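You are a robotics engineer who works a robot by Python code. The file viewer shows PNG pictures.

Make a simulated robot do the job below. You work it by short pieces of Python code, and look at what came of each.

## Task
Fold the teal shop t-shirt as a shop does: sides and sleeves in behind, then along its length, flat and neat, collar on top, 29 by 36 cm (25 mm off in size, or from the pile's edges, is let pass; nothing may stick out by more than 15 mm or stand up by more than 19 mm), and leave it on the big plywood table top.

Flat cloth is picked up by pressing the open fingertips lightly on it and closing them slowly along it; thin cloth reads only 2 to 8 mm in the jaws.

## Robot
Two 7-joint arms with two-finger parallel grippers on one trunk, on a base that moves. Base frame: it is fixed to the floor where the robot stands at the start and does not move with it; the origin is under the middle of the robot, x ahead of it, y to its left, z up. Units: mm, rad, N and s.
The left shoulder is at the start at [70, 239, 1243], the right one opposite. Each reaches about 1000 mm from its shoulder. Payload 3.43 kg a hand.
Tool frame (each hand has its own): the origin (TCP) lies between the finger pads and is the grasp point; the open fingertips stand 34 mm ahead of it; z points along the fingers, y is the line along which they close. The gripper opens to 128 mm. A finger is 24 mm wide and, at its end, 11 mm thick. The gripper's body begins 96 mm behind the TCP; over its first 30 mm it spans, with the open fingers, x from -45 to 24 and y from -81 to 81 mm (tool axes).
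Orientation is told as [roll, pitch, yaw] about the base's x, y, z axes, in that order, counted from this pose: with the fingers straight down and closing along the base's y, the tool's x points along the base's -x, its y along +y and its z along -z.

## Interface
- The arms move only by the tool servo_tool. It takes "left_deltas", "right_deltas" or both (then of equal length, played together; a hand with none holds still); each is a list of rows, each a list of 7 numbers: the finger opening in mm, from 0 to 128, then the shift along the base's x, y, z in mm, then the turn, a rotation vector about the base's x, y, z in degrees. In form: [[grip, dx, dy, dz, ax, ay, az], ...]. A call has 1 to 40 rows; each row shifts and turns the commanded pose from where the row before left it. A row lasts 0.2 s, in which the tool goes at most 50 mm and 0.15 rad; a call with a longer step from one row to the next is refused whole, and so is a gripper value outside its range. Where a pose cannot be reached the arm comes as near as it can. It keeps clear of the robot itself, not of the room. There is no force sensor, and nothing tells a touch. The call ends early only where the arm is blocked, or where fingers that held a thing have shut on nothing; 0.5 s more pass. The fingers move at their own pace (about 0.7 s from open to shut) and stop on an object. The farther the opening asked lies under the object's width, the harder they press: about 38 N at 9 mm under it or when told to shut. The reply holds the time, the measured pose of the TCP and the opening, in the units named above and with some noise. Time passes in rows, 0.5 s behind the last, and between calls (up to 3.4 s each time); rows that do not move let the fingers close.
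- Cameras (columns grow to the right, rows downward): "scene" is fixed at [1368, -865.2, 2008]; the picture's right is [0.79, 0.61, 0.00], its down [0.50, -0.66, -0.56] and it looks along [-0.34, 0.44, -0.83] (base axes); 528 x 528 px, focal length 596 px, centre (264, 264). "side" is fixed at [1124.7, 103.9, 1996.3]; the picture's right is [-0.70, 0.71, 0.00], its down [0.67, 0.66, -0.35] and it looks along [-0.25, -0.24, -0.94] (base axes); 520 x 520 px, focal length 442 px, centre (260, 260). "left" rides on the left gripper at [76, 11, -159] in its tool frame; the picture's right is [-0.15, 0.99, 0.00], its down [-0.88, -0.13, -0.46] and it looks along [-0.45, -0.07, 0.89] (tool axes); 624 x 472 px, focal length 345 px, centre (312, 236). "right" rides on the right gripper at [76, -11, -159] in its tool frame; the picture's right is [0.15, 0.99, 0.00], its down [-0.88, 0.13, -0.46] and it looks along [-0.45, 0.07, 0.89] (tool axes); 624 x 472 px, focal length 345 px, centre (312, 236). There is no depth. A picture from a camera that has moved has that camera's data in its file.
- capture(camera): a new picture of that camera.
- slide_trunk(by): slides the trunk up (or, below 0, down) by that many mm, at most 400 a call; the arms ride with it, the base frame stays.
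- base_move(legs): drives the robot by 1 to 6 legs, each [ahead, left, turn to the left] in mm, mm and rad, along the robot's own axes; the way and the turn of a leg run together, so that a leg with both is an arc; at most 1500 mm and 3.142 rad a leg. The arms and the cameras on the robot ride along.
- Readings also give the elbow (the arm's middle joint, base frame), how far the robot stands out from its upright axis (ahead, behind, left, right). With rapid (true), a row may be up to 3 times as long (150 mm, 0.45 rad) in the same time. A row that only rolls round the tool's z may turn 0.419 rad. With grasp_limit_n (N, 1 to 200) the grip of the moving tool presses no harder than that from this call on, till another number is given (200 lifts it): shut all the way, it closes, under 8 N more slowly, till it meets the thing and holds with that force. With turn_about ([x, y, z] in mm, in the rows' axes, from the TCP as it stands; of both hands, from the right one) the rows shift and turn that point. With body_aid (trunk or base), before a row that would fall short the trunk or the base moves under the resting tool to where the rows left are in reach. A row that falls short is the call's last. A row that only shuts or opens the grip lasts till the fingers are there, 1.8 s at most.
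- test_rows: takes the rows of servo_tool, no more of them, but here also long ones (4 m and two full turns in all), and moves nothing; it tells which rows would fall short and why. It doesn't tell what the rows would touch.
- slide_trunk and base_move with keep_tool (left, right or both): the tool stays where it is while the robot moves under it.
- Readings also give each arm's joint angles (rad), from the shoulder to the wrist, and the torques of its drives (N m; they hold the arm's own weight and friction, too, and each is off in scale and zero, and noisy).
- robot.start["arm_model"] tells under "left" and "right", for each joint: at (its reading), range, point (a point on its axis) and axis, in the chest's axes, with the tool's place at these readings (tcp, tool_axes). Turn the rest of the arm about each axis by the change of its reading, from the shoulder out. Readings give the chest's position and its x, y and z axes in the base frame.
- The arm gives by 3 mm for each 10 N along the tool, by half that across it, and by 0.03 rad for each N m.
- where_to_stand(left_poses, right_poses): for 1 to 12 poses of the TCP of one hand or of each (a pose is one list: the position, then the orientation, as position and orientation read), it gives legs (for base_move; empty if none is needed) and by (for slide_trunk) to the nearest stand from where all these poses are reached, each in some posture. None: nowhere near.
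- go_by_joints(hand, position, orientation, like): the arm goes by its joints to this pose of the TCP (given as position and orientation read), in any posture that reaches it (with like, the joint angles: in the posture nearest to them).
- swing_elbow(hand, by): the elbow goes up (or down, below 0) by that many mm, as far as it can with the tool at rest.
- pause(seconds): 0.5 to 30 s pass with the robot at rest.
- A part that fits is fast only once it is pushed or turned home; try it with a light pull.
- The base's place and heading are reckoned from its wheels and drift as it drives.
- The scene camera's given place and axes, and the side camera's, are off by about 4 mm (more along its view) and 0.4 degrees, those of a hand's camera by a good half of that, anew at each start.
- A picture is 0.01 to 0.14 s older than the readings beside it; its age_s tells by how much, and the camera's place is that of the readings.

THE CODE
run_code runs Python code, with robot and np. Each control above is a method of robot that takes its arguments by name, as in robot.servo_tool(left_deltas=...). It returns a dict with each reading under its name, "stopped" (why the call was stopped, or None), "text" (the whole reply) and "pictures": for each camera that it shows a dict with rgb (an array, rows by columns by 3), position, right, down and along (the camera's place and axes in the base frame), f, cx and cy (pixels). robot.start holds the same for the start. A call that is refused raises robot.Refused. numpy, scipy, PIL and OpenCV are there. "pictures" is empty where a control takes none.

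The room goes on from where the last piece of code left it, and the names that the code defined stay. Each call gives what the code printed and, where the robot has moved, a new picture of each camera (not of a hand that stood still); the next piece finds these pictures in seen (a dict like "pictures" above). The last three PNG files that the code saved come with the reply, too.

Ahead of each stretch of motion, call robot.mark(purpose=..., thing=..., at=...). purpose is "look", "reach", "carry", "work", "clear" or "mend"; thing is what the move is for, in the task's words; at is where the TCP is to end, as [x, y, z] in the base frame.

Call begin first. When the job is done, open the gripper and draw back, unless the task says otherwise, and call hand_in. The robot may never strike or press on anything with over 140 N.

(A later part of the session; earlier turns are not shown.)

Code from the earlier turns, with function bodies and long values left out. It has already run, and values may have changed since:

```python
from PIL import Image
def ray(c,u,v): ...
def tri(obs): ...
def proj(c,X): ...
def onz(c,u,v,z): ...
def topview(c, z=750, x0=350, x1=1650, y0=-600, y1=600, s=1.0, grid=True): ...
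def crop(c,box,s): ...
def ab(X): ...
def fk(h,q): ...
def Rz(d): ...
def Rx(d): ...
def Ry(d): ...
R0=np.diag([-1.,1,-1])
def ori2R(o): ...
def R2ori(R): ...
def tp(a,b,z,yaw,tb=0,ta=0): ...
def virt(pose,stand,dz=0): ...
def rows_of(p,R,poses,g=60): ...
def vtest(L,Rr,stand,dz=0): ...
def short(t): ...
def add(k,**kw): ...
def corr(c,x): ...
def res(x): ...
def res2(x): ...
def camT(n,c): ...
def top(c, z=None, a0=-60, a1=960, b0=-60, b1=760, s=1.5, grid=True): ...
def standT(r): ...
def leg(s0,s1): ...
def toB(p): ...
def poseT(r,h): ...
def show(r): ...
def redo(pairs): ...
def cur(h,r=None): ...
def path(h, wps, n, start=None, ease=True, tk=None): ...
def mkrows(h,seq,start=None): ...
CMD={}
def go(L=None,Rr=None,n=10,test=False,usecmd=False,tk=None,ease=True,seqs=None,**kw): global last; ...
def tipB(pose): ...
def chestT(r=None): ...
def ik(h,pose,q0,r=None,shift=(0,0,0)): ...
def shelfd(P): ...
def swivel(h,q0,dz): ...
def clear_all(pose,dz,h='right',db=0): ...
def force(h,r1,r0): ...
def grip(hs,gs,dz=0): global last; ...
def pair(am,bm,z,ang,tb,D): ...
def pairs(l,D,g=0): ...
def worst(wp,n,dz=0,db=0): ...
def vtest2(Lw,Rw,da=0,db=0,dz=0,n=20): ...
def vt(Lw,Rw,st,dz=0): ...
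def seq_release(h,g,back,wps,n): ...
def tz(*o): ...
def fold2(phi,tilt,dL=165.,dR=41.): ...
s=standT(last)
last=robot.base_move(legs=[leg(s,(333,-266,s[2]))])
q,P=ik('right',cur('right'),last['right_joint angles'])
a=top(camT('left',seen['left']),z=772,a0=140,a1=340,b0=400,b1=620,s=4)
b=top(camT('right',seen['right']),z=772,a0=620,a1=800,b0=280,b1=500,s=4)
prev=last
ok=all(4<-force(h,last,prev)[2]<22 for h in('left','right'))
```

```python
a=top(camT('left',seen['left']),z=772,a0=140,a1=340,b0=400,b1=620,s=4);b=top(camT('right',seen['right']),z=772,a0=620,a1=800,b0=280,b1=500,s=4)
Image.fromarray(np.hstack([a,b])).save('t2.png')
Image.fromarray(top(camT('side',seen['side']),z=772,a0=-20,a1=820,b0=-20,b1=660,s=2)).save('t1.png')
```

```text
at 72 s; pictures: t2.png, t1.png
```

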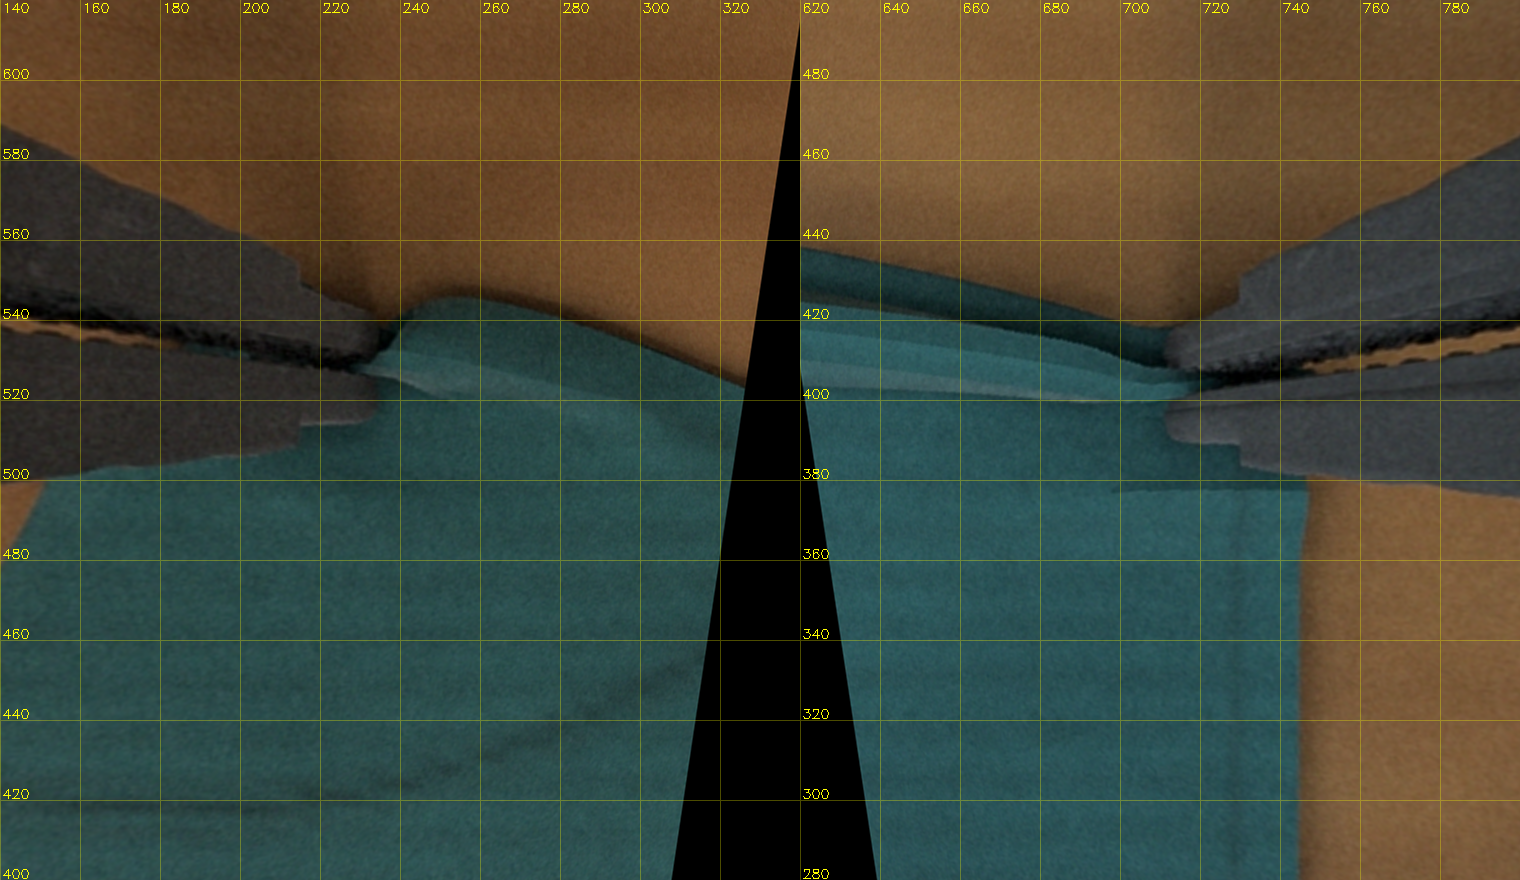

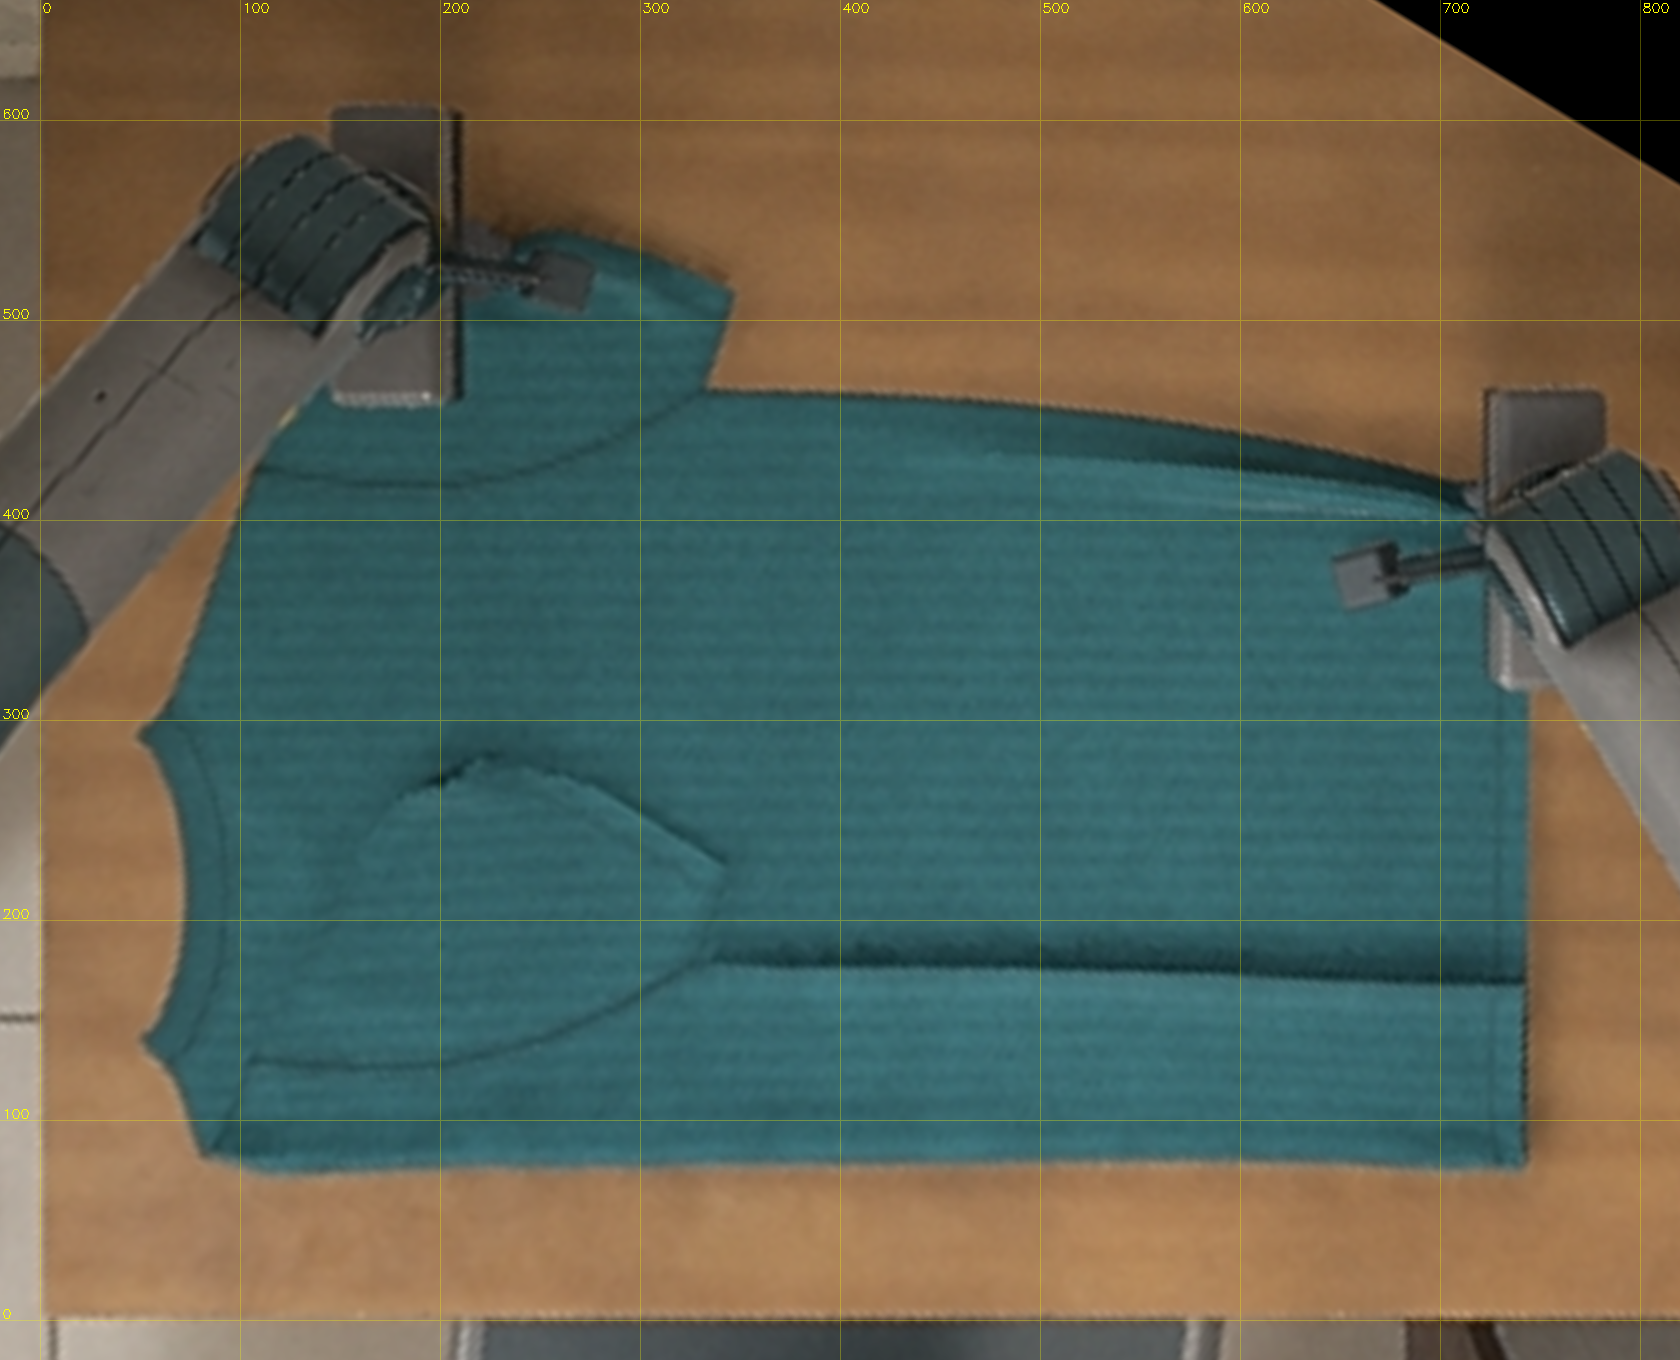

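```python
def fold2(phi):
    c,s=np.cos(np.radians(phi)),np.sin(np.radians(phi));f=phi/180
    return tp(221,374+153.5*c,772+142*s+f*20,180,22*f),tp(723,372.5+31.5*c,772+38*s+f*19,0,33*f)
n=20;w=np.minimum(1,np.minimum(np.arange(1,n+1),np.arange(n,0,-1))/4);ph=180*np.cumsum(w)/w.sum()
sq={'left':[(fold2(p)[0],0) for p in ph],'right':[(fold2(p)[1],0) for p in ph]}
print(min(min(x[0] for x in clear_all(p,0)[1]) for p,g in sq['right']))
go(seqs=sq,usecmd=True,test=True)
```

```text
80
test [(np.float64(29.2), np.float64(1.3)), (np.float64(8.2), np.float64(1.9))] every row is in reach
at 72 s; pictures: scene, side
```

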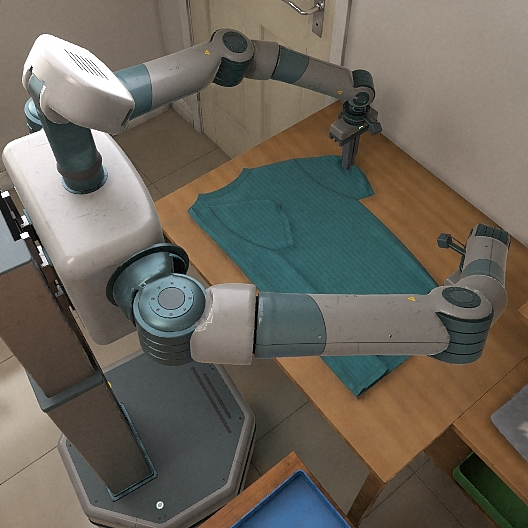

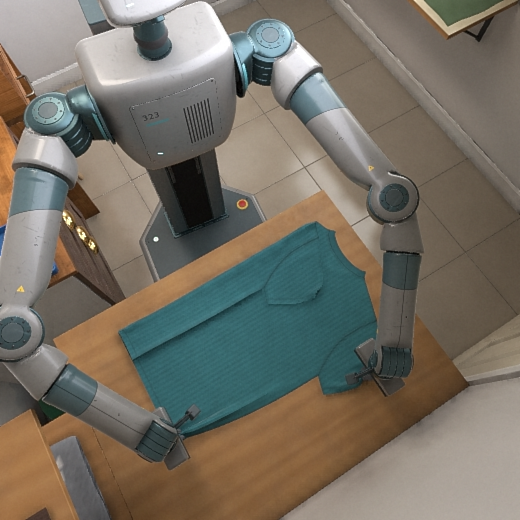

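```python
robot.mark(purpose='work',thing='sleeve and side of the teal t-shirt',at=toB(sq['left'][-1][0][0]))
go(seqs=sq,usecmd=True)
def snap(z=775,box=(-20,820,-20,500),s=2,cams=('side','scene')):
    global SN
    SN={k:robot.capture(camera=k)['pictures'][k] for k in cams}
    for i,k in enumerate(cams): Image.fromarray(top(camT(k,SN[k]),z=z,a0=box[0],a1=box[1],b0=box[2],b1=box[3],s=s)).save('t%d.png'%(i+1))
snap()
```

```text
[(np.float64(29.2), np.float64(1.3)), (np.float64(8.2), np.float64(1.9))]
t 76.6 stopped None stand [ 329.4 -267.9   82.6] chest z 1232.8
left tip [221.3 219.8 793. ] z [ 0.006  0.37  -0.929] gap 3.6 elbow [ -73.  216. 1185.] q [1.487, 0.613, -2.157, 2.361, -2.456, 1.365, 0.531] tau [20.15, -0.53, 5.43, -0.37, -0.59, 0.14, -0.36]
right tip [723.1 341.4 790.5] z [ 0.007  0.543 -0.84 ] gap 4.3 elbow [ 941.   -0. 1189.] q [1.466, 0.944, -2.054, 1.941, -2.517, 0.84, -0.216] tau [20.65, 2.25, 8.96, 1.56, -0.75, 0.04, 0.05]
at 77 s; pictures: scene, right, left, side, t1.png, t2.png
```

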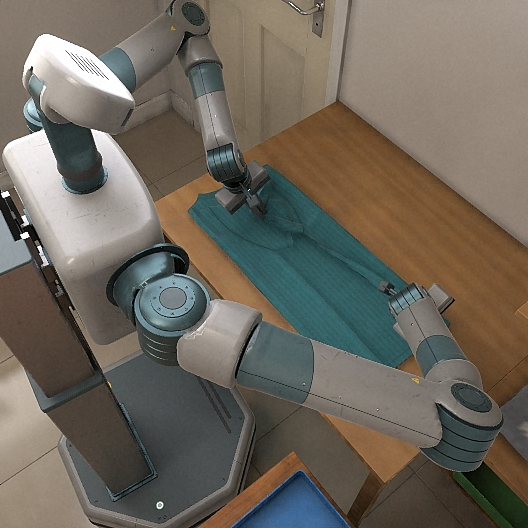

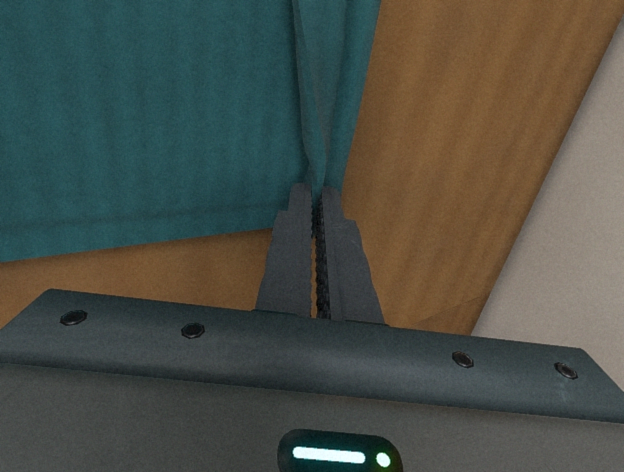

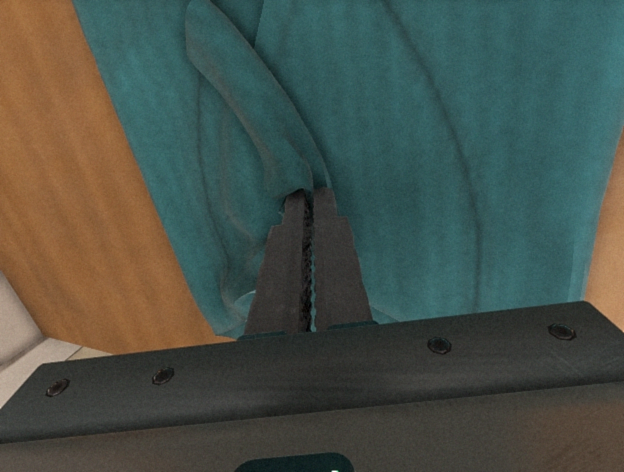

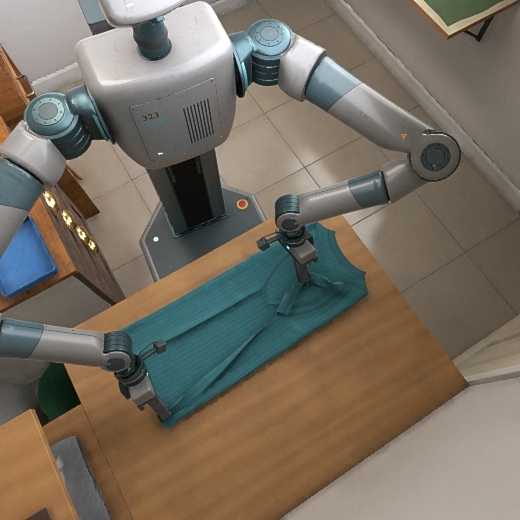

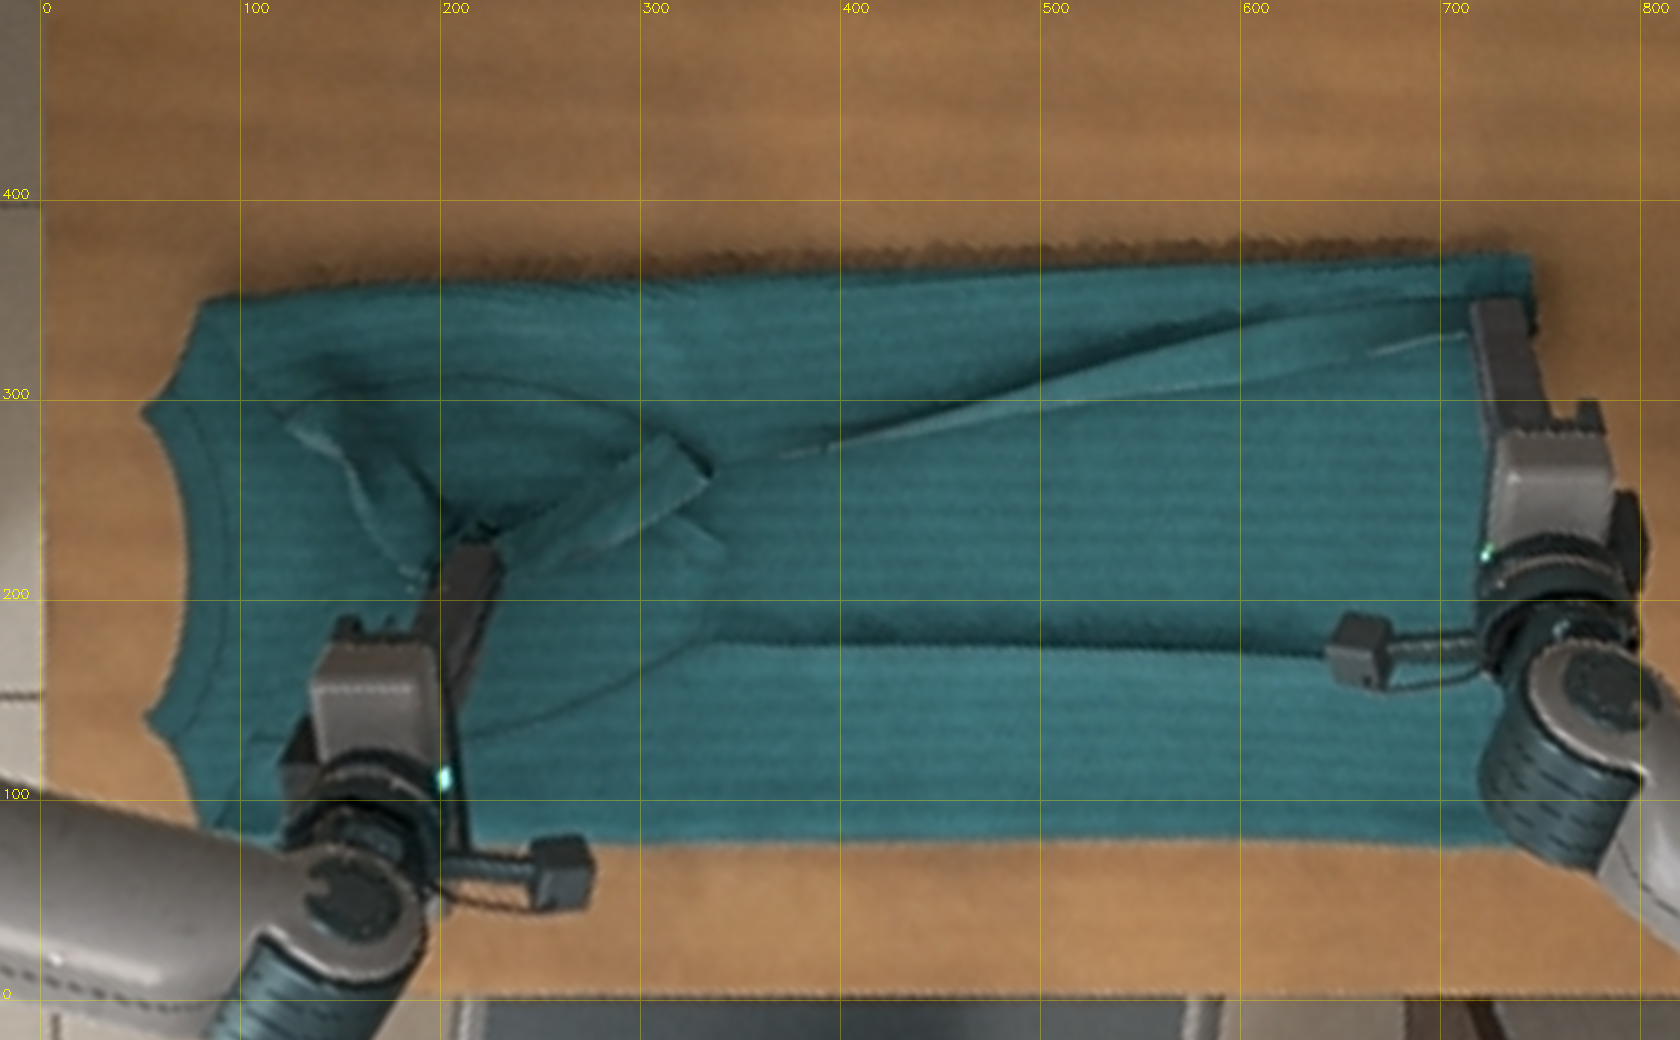

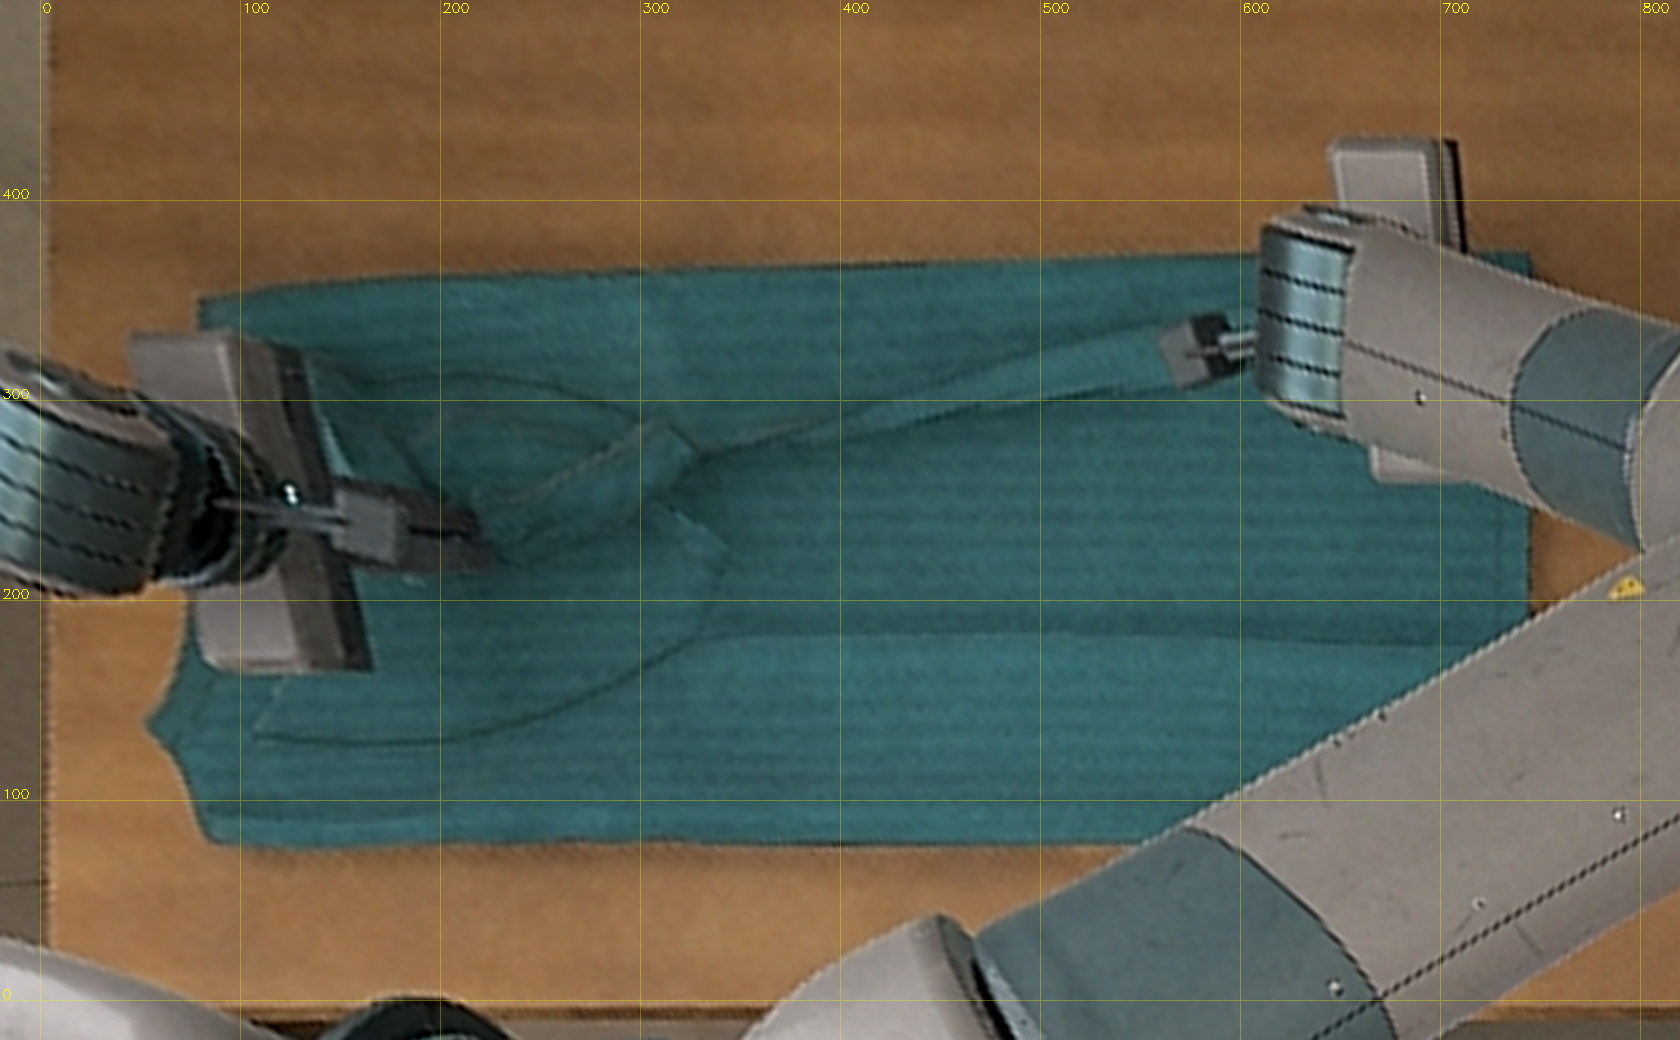

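```python
robot.mark(purpose='clear',thing='sleeve and side of the teal t-shirt',at=toB([221,212,824]))
sq={'left':path('left',[(tp(221,206,790,180,14),0)],4,CMD['left'])+[(tp(221,208,790,180,11),24),(tp(221,212,790,180,8),44),(tp(221,215,790,180,5),60)],
    'right':path('right',[(tp(723,329,789,0,25),0)],4,CMD['right'])+[(tp(723,330,791,0,22),22),(tp(723,332,793,0,18),38),(tp(723,334,794,0,15),50)]}
go(seqs=sq,usecmd=True)
snap()
```

```text
[(np.float64(5.8), np.float64(3.0)), (np.float64(5.1), np.float64(4.0))]
t 78.5 stopped None stand [ 329.4 -267.9   82.6] chest z 1232.2
left tip [221.1 215.  789.9] z [ 0.004  0.086 -0.996] gap 60.3 elbow [ -81.  215. 1214.] q [1.567, 0.637, -2.122, 2.199, -2.019, 1.148, 0.236] tau [22.41, -0.86, 7.15, -0.02, -0.23, -0.12, -0.31]
right tip [723.2 334.3 793.6] z [ 0.005  0.254 -0.967] gap 50.0 elbow [ 912.   45. 1234.] q [1.632, 0.82, -2.161, 1.77, -1.901, 0.873, -0.588] tau [24.05, -0.38, 9.05, 0.45, -0.55, 0.04, 0.02]
at 79 s; pictures: scene, right, left, side, t1.png, t2.png
```

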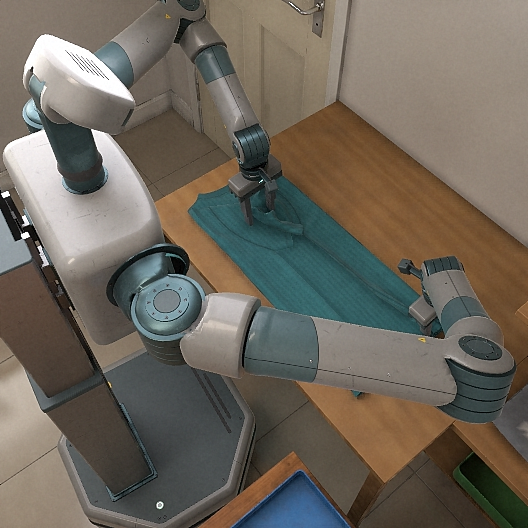

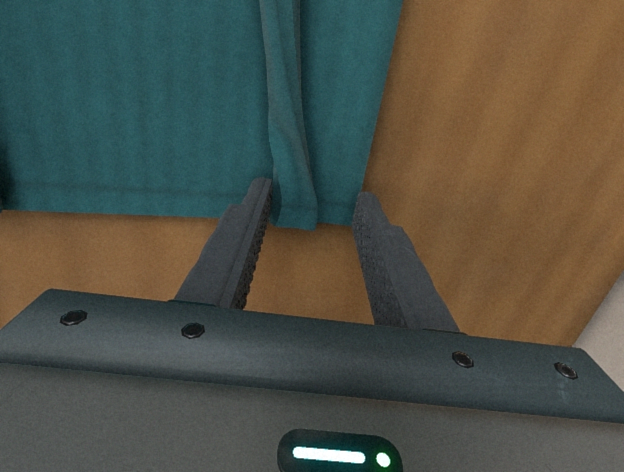

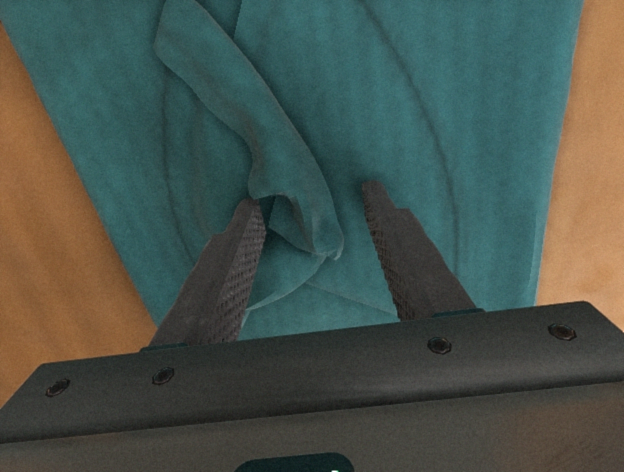

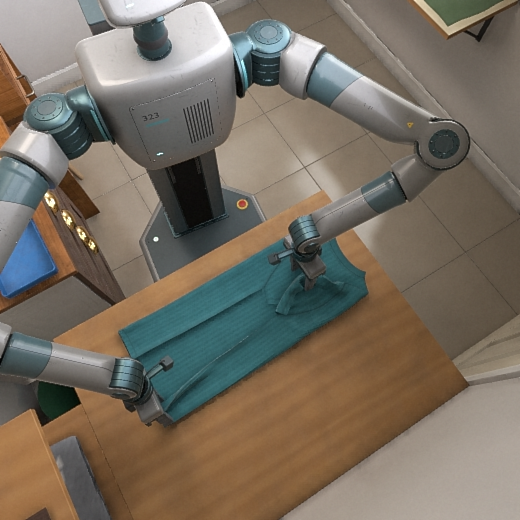

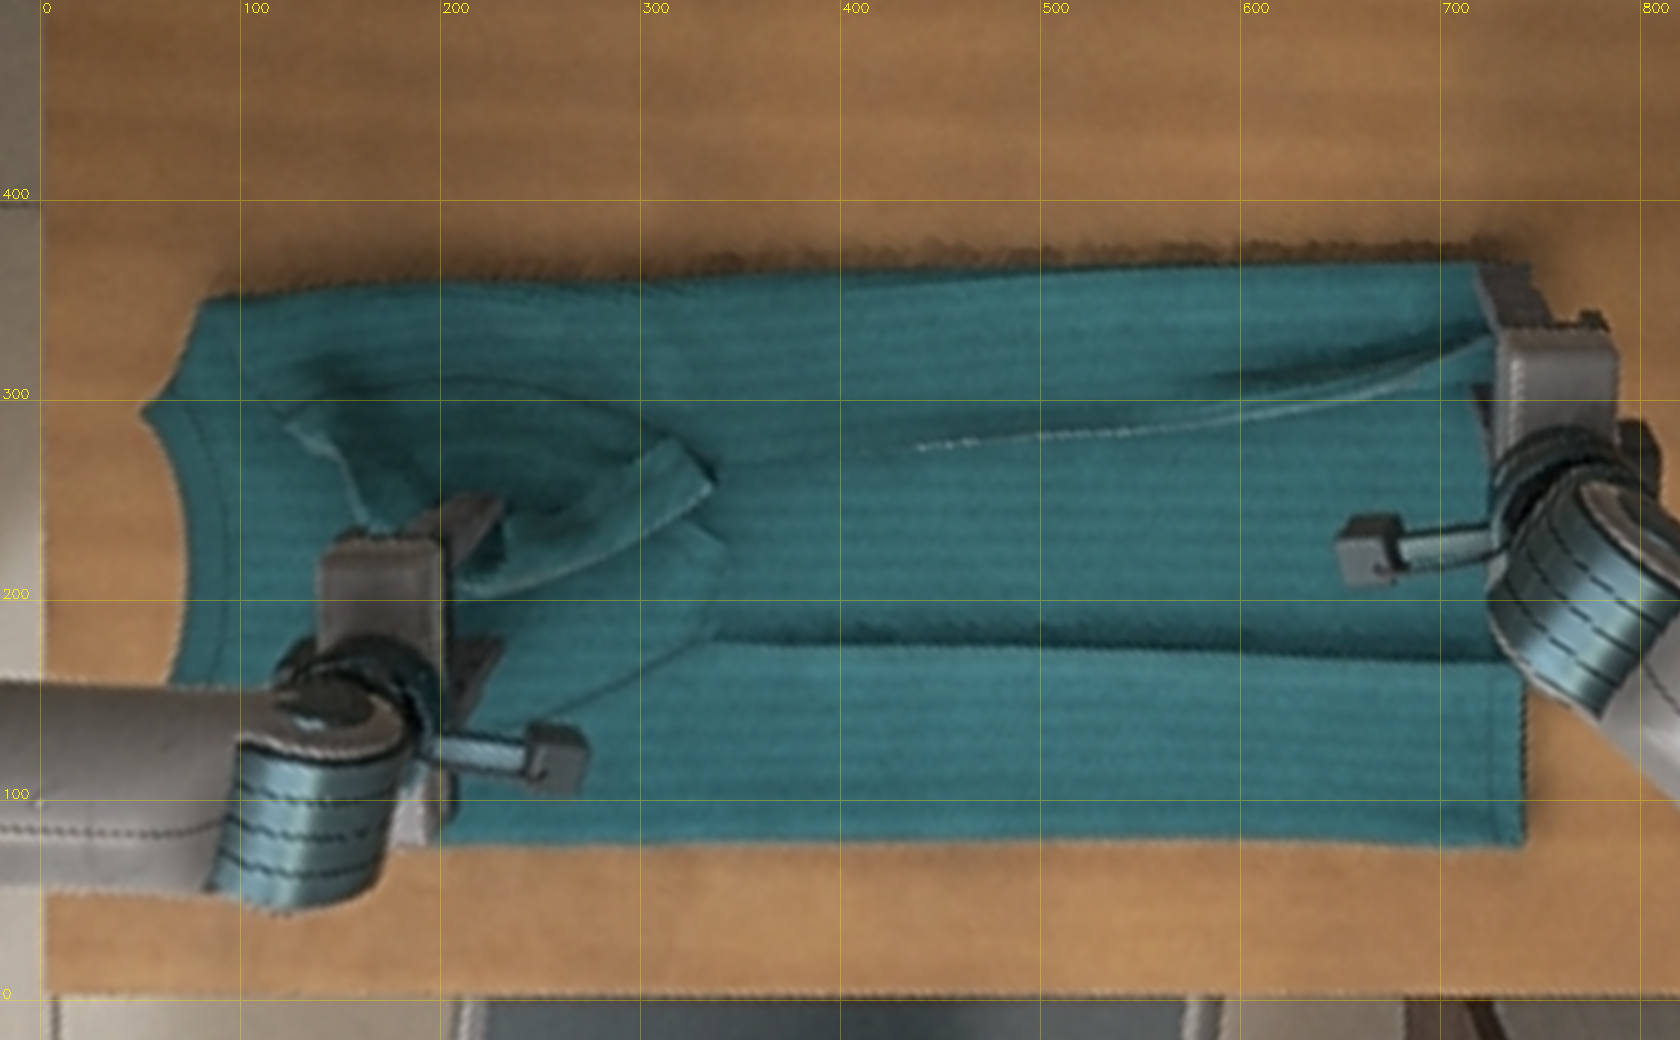

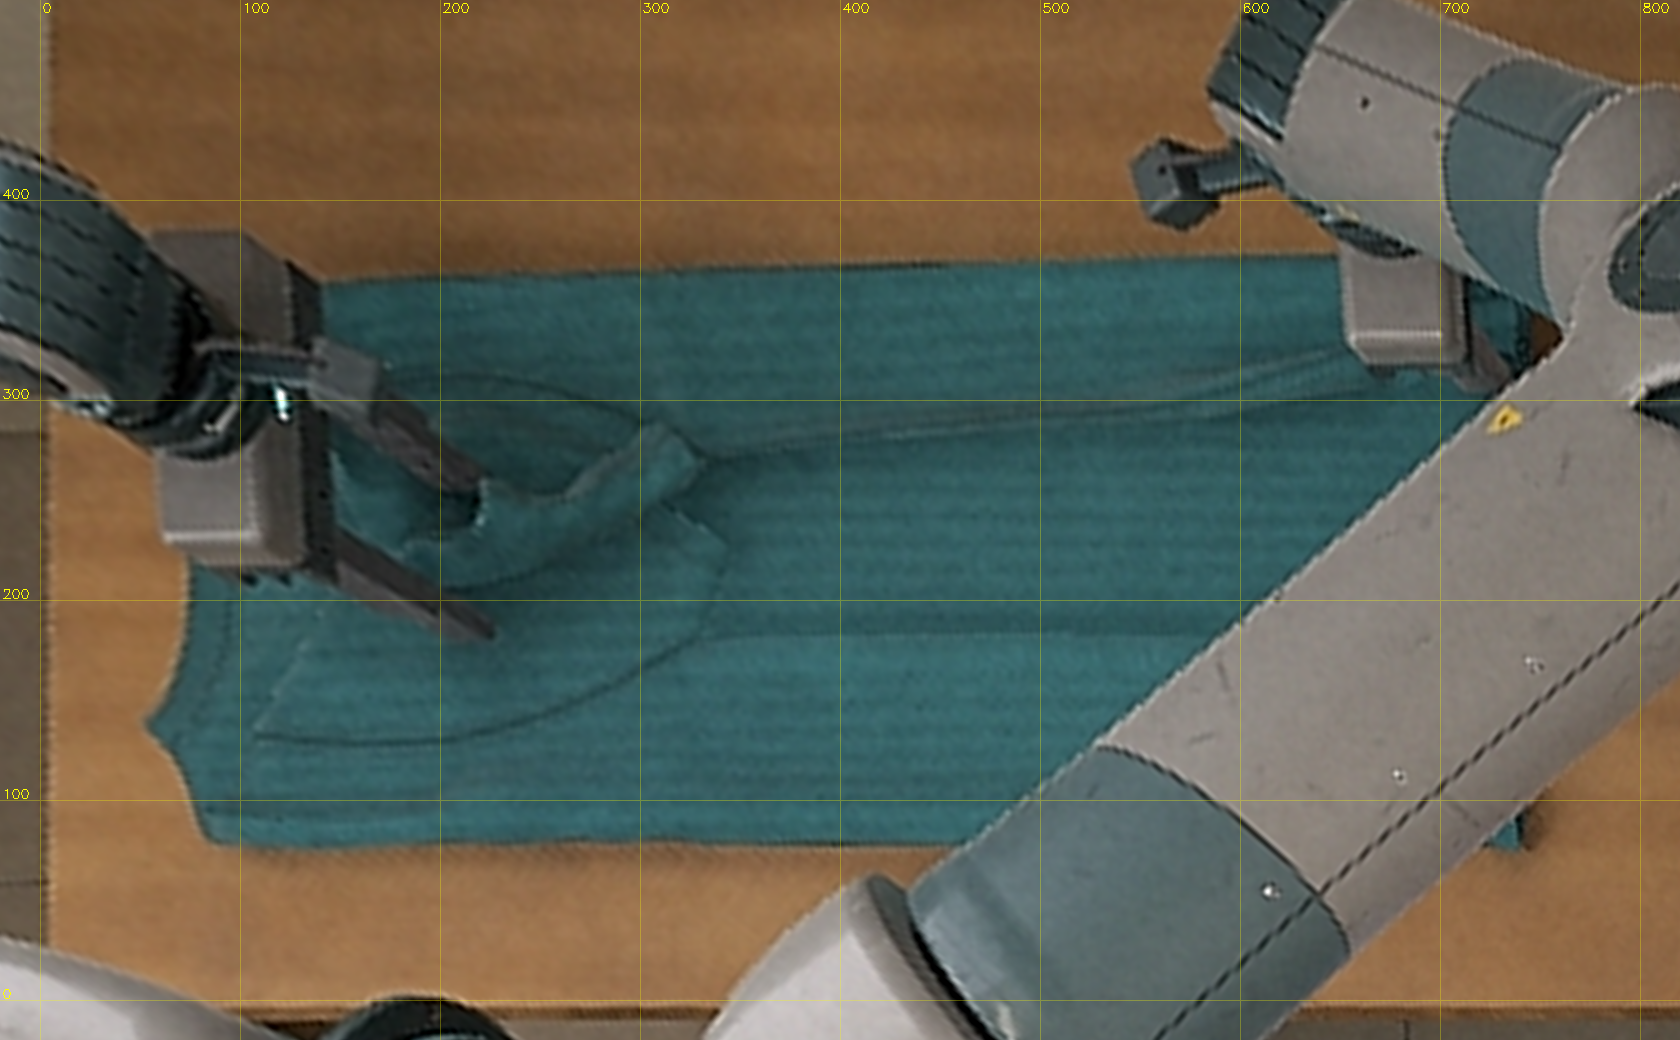

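```python
PF={k:dict(v) for k,v in seen.items()}
crop(seen['left'],(130,0,430,340),4).save('c.png');crop(seen['right'],(200,0,420,260),5).save('c2.png')
C={k:camT(k,v) for k,v in PF.items()}
a=top(C['left'],z=785,a0=80,a1=380,b0=150,b1=390,s=4)
b=top(C['right'],z=785,a0=600,a1=780,b0=150,b1=390,s=4)
Image.fromarray(np.hstack([a,b])).save('t1.png')
```

```text
at 79 s; pictures: c.png, c2.png, t1.png
```

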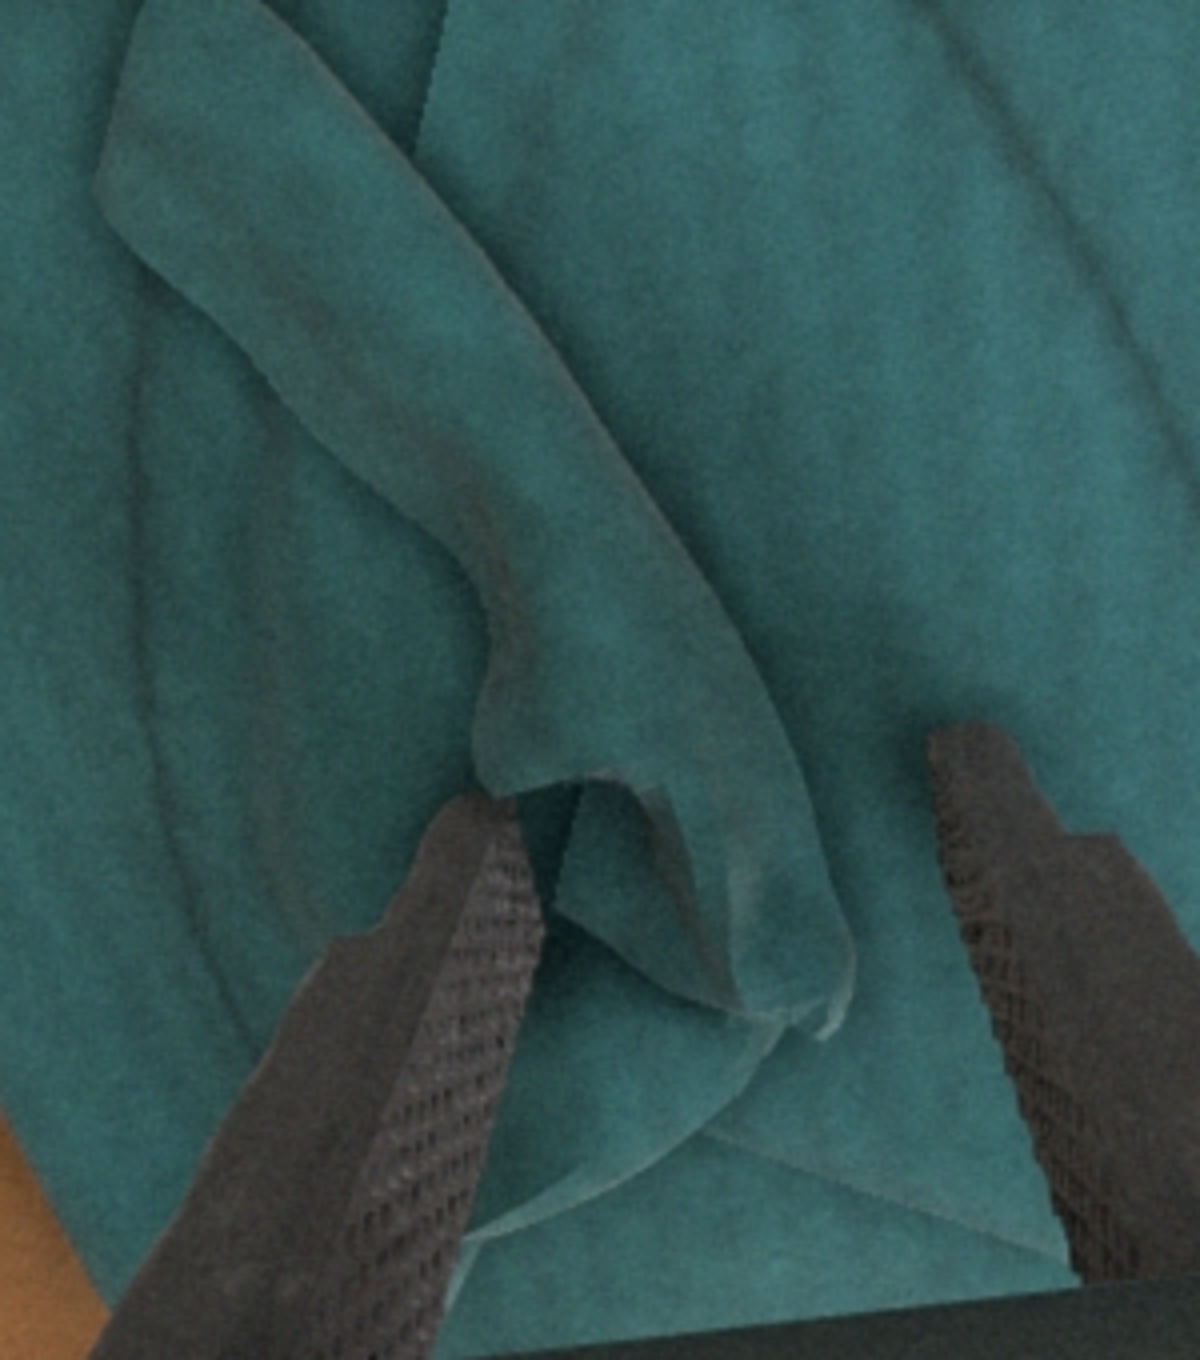

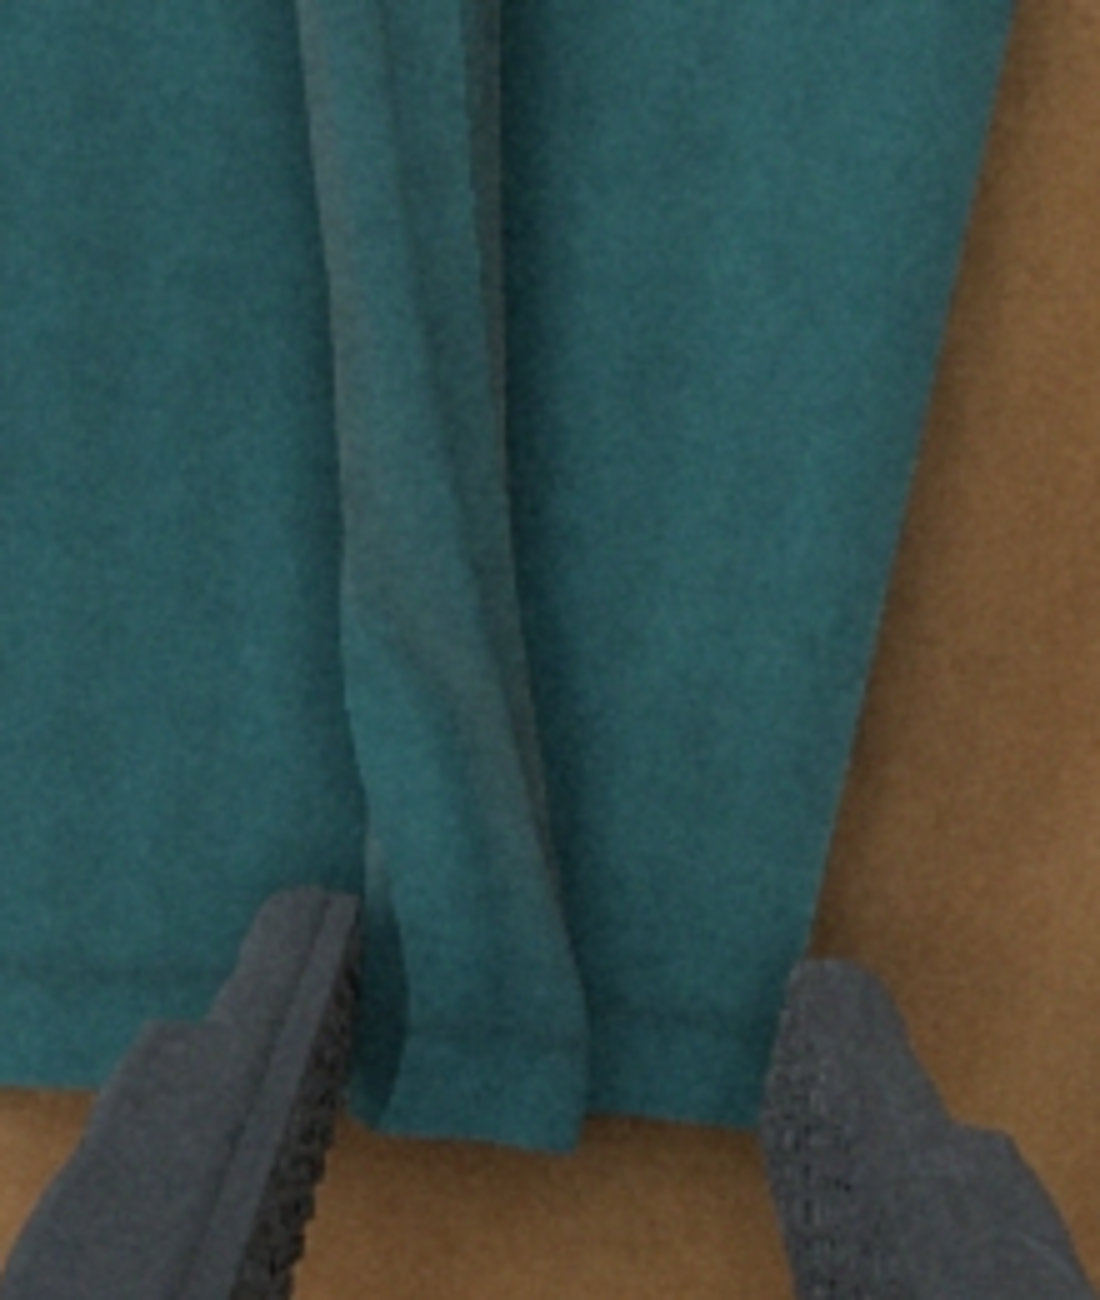

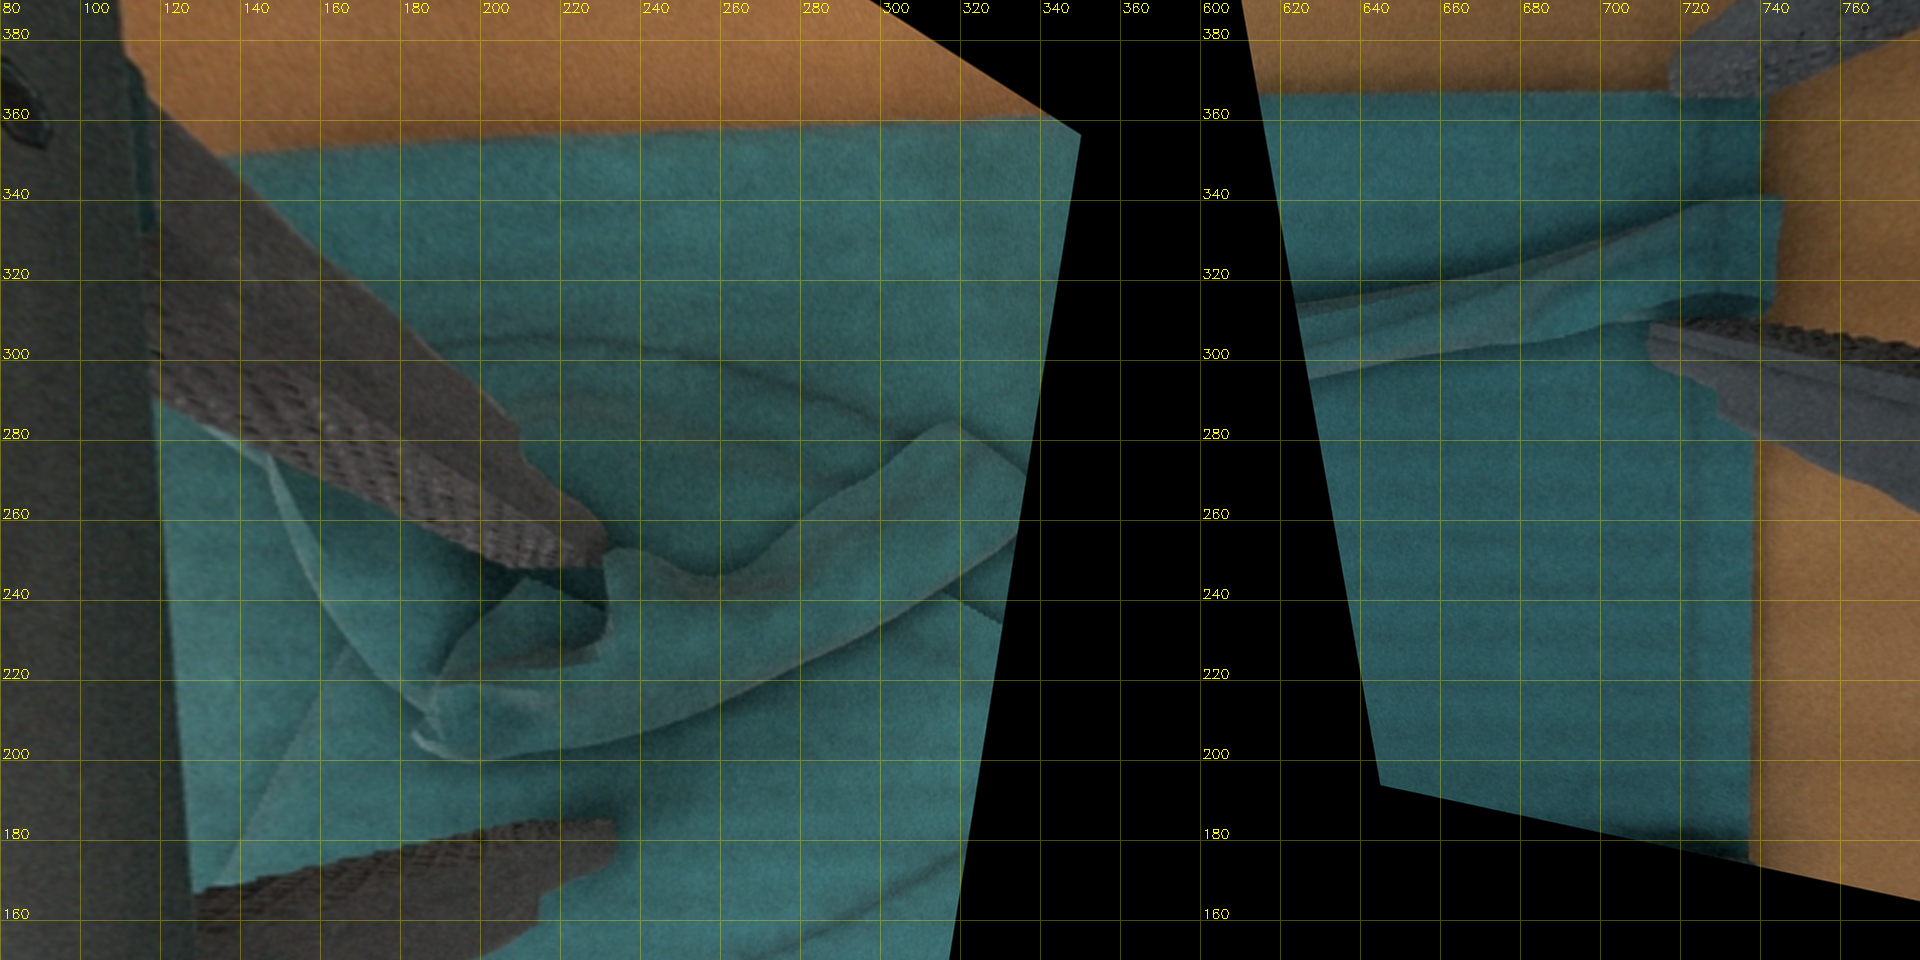

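```python
def pinpose(pin,z,yaw,tb,w):
    # pin: (a,b) of the far finger's inner tip edge; tool leans by tb about its own x
    R=Rz(yaw%180 if yaw%180<90 else yaw%180-180)@Rx(tb)@Rz(180 if 90<yaw<270 else 0)@R0
    y=R[:,1]*np.sign(R[1,1]);tip=np.array([pin[0],pin[1],z])-y*w/2
    return tip-34*R[:,2],R
robot.mark(purpose='mend',thing='curled sleeve and side of the teal t-shirt',at=toB([250,272,808]))
prev=last
Lw=[(tp(222,217,812,180,3),58),(pinpose((246,262),814,188,-2,10),10),(pinpose((250,273),797,190,-2.5,0),0),(pinpose((250,273),772,190,-2.5,0),0)]
Rw=[(tp(723,335,814,0,11),48),(pinpose((714,350),817,0,0,10),10),(pinpose((712,355),800,0,-2.5,0),0),(pinpose((712,355),770.5,0,-2.5,0),0)]
go(Lw,Rw,n=13,tk=[0,25,65,90,125],usecmd=True)
for h in('left','right'): print(h,force(h,last,prev).round(1))
```

```text
[(np.float64(19.6), np.float64(2.9)), (np.float64(11.4), np.float64(3.4))]
t 81.7 stopped None stand [ 329.4 -267.9   82.6] chest z 1233.2
left tip [250.1 272.3 775.8] z [ 0.008 -0.046 -0.999] gap 0.0 elbow [ -46.  230. 1208.] q [1.546, 0.55, -2.072, 1.88, -1.714, 1.086, 0.084] tau [21.75, -1.9, 5.81, -2.37, -0.2, -0.08, -0.35]
right tip [711.4 355.6 773.8] z [ 0.003 -0.045 -0.999] gap 0.0 elbow [ 848.  106. 1215.] q [1.567, 0.616, -2.119, 1.374, -1.431, 1.07, -0.984] tau [22.64, 0.13, 6.47, -0.62, -0.33, 0.12, 0.07]
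left [ 1.7  4.  -6.4]
right [ 2.   0.7 -3.9]
at 82 s; pictures: scene, right, left, side
```

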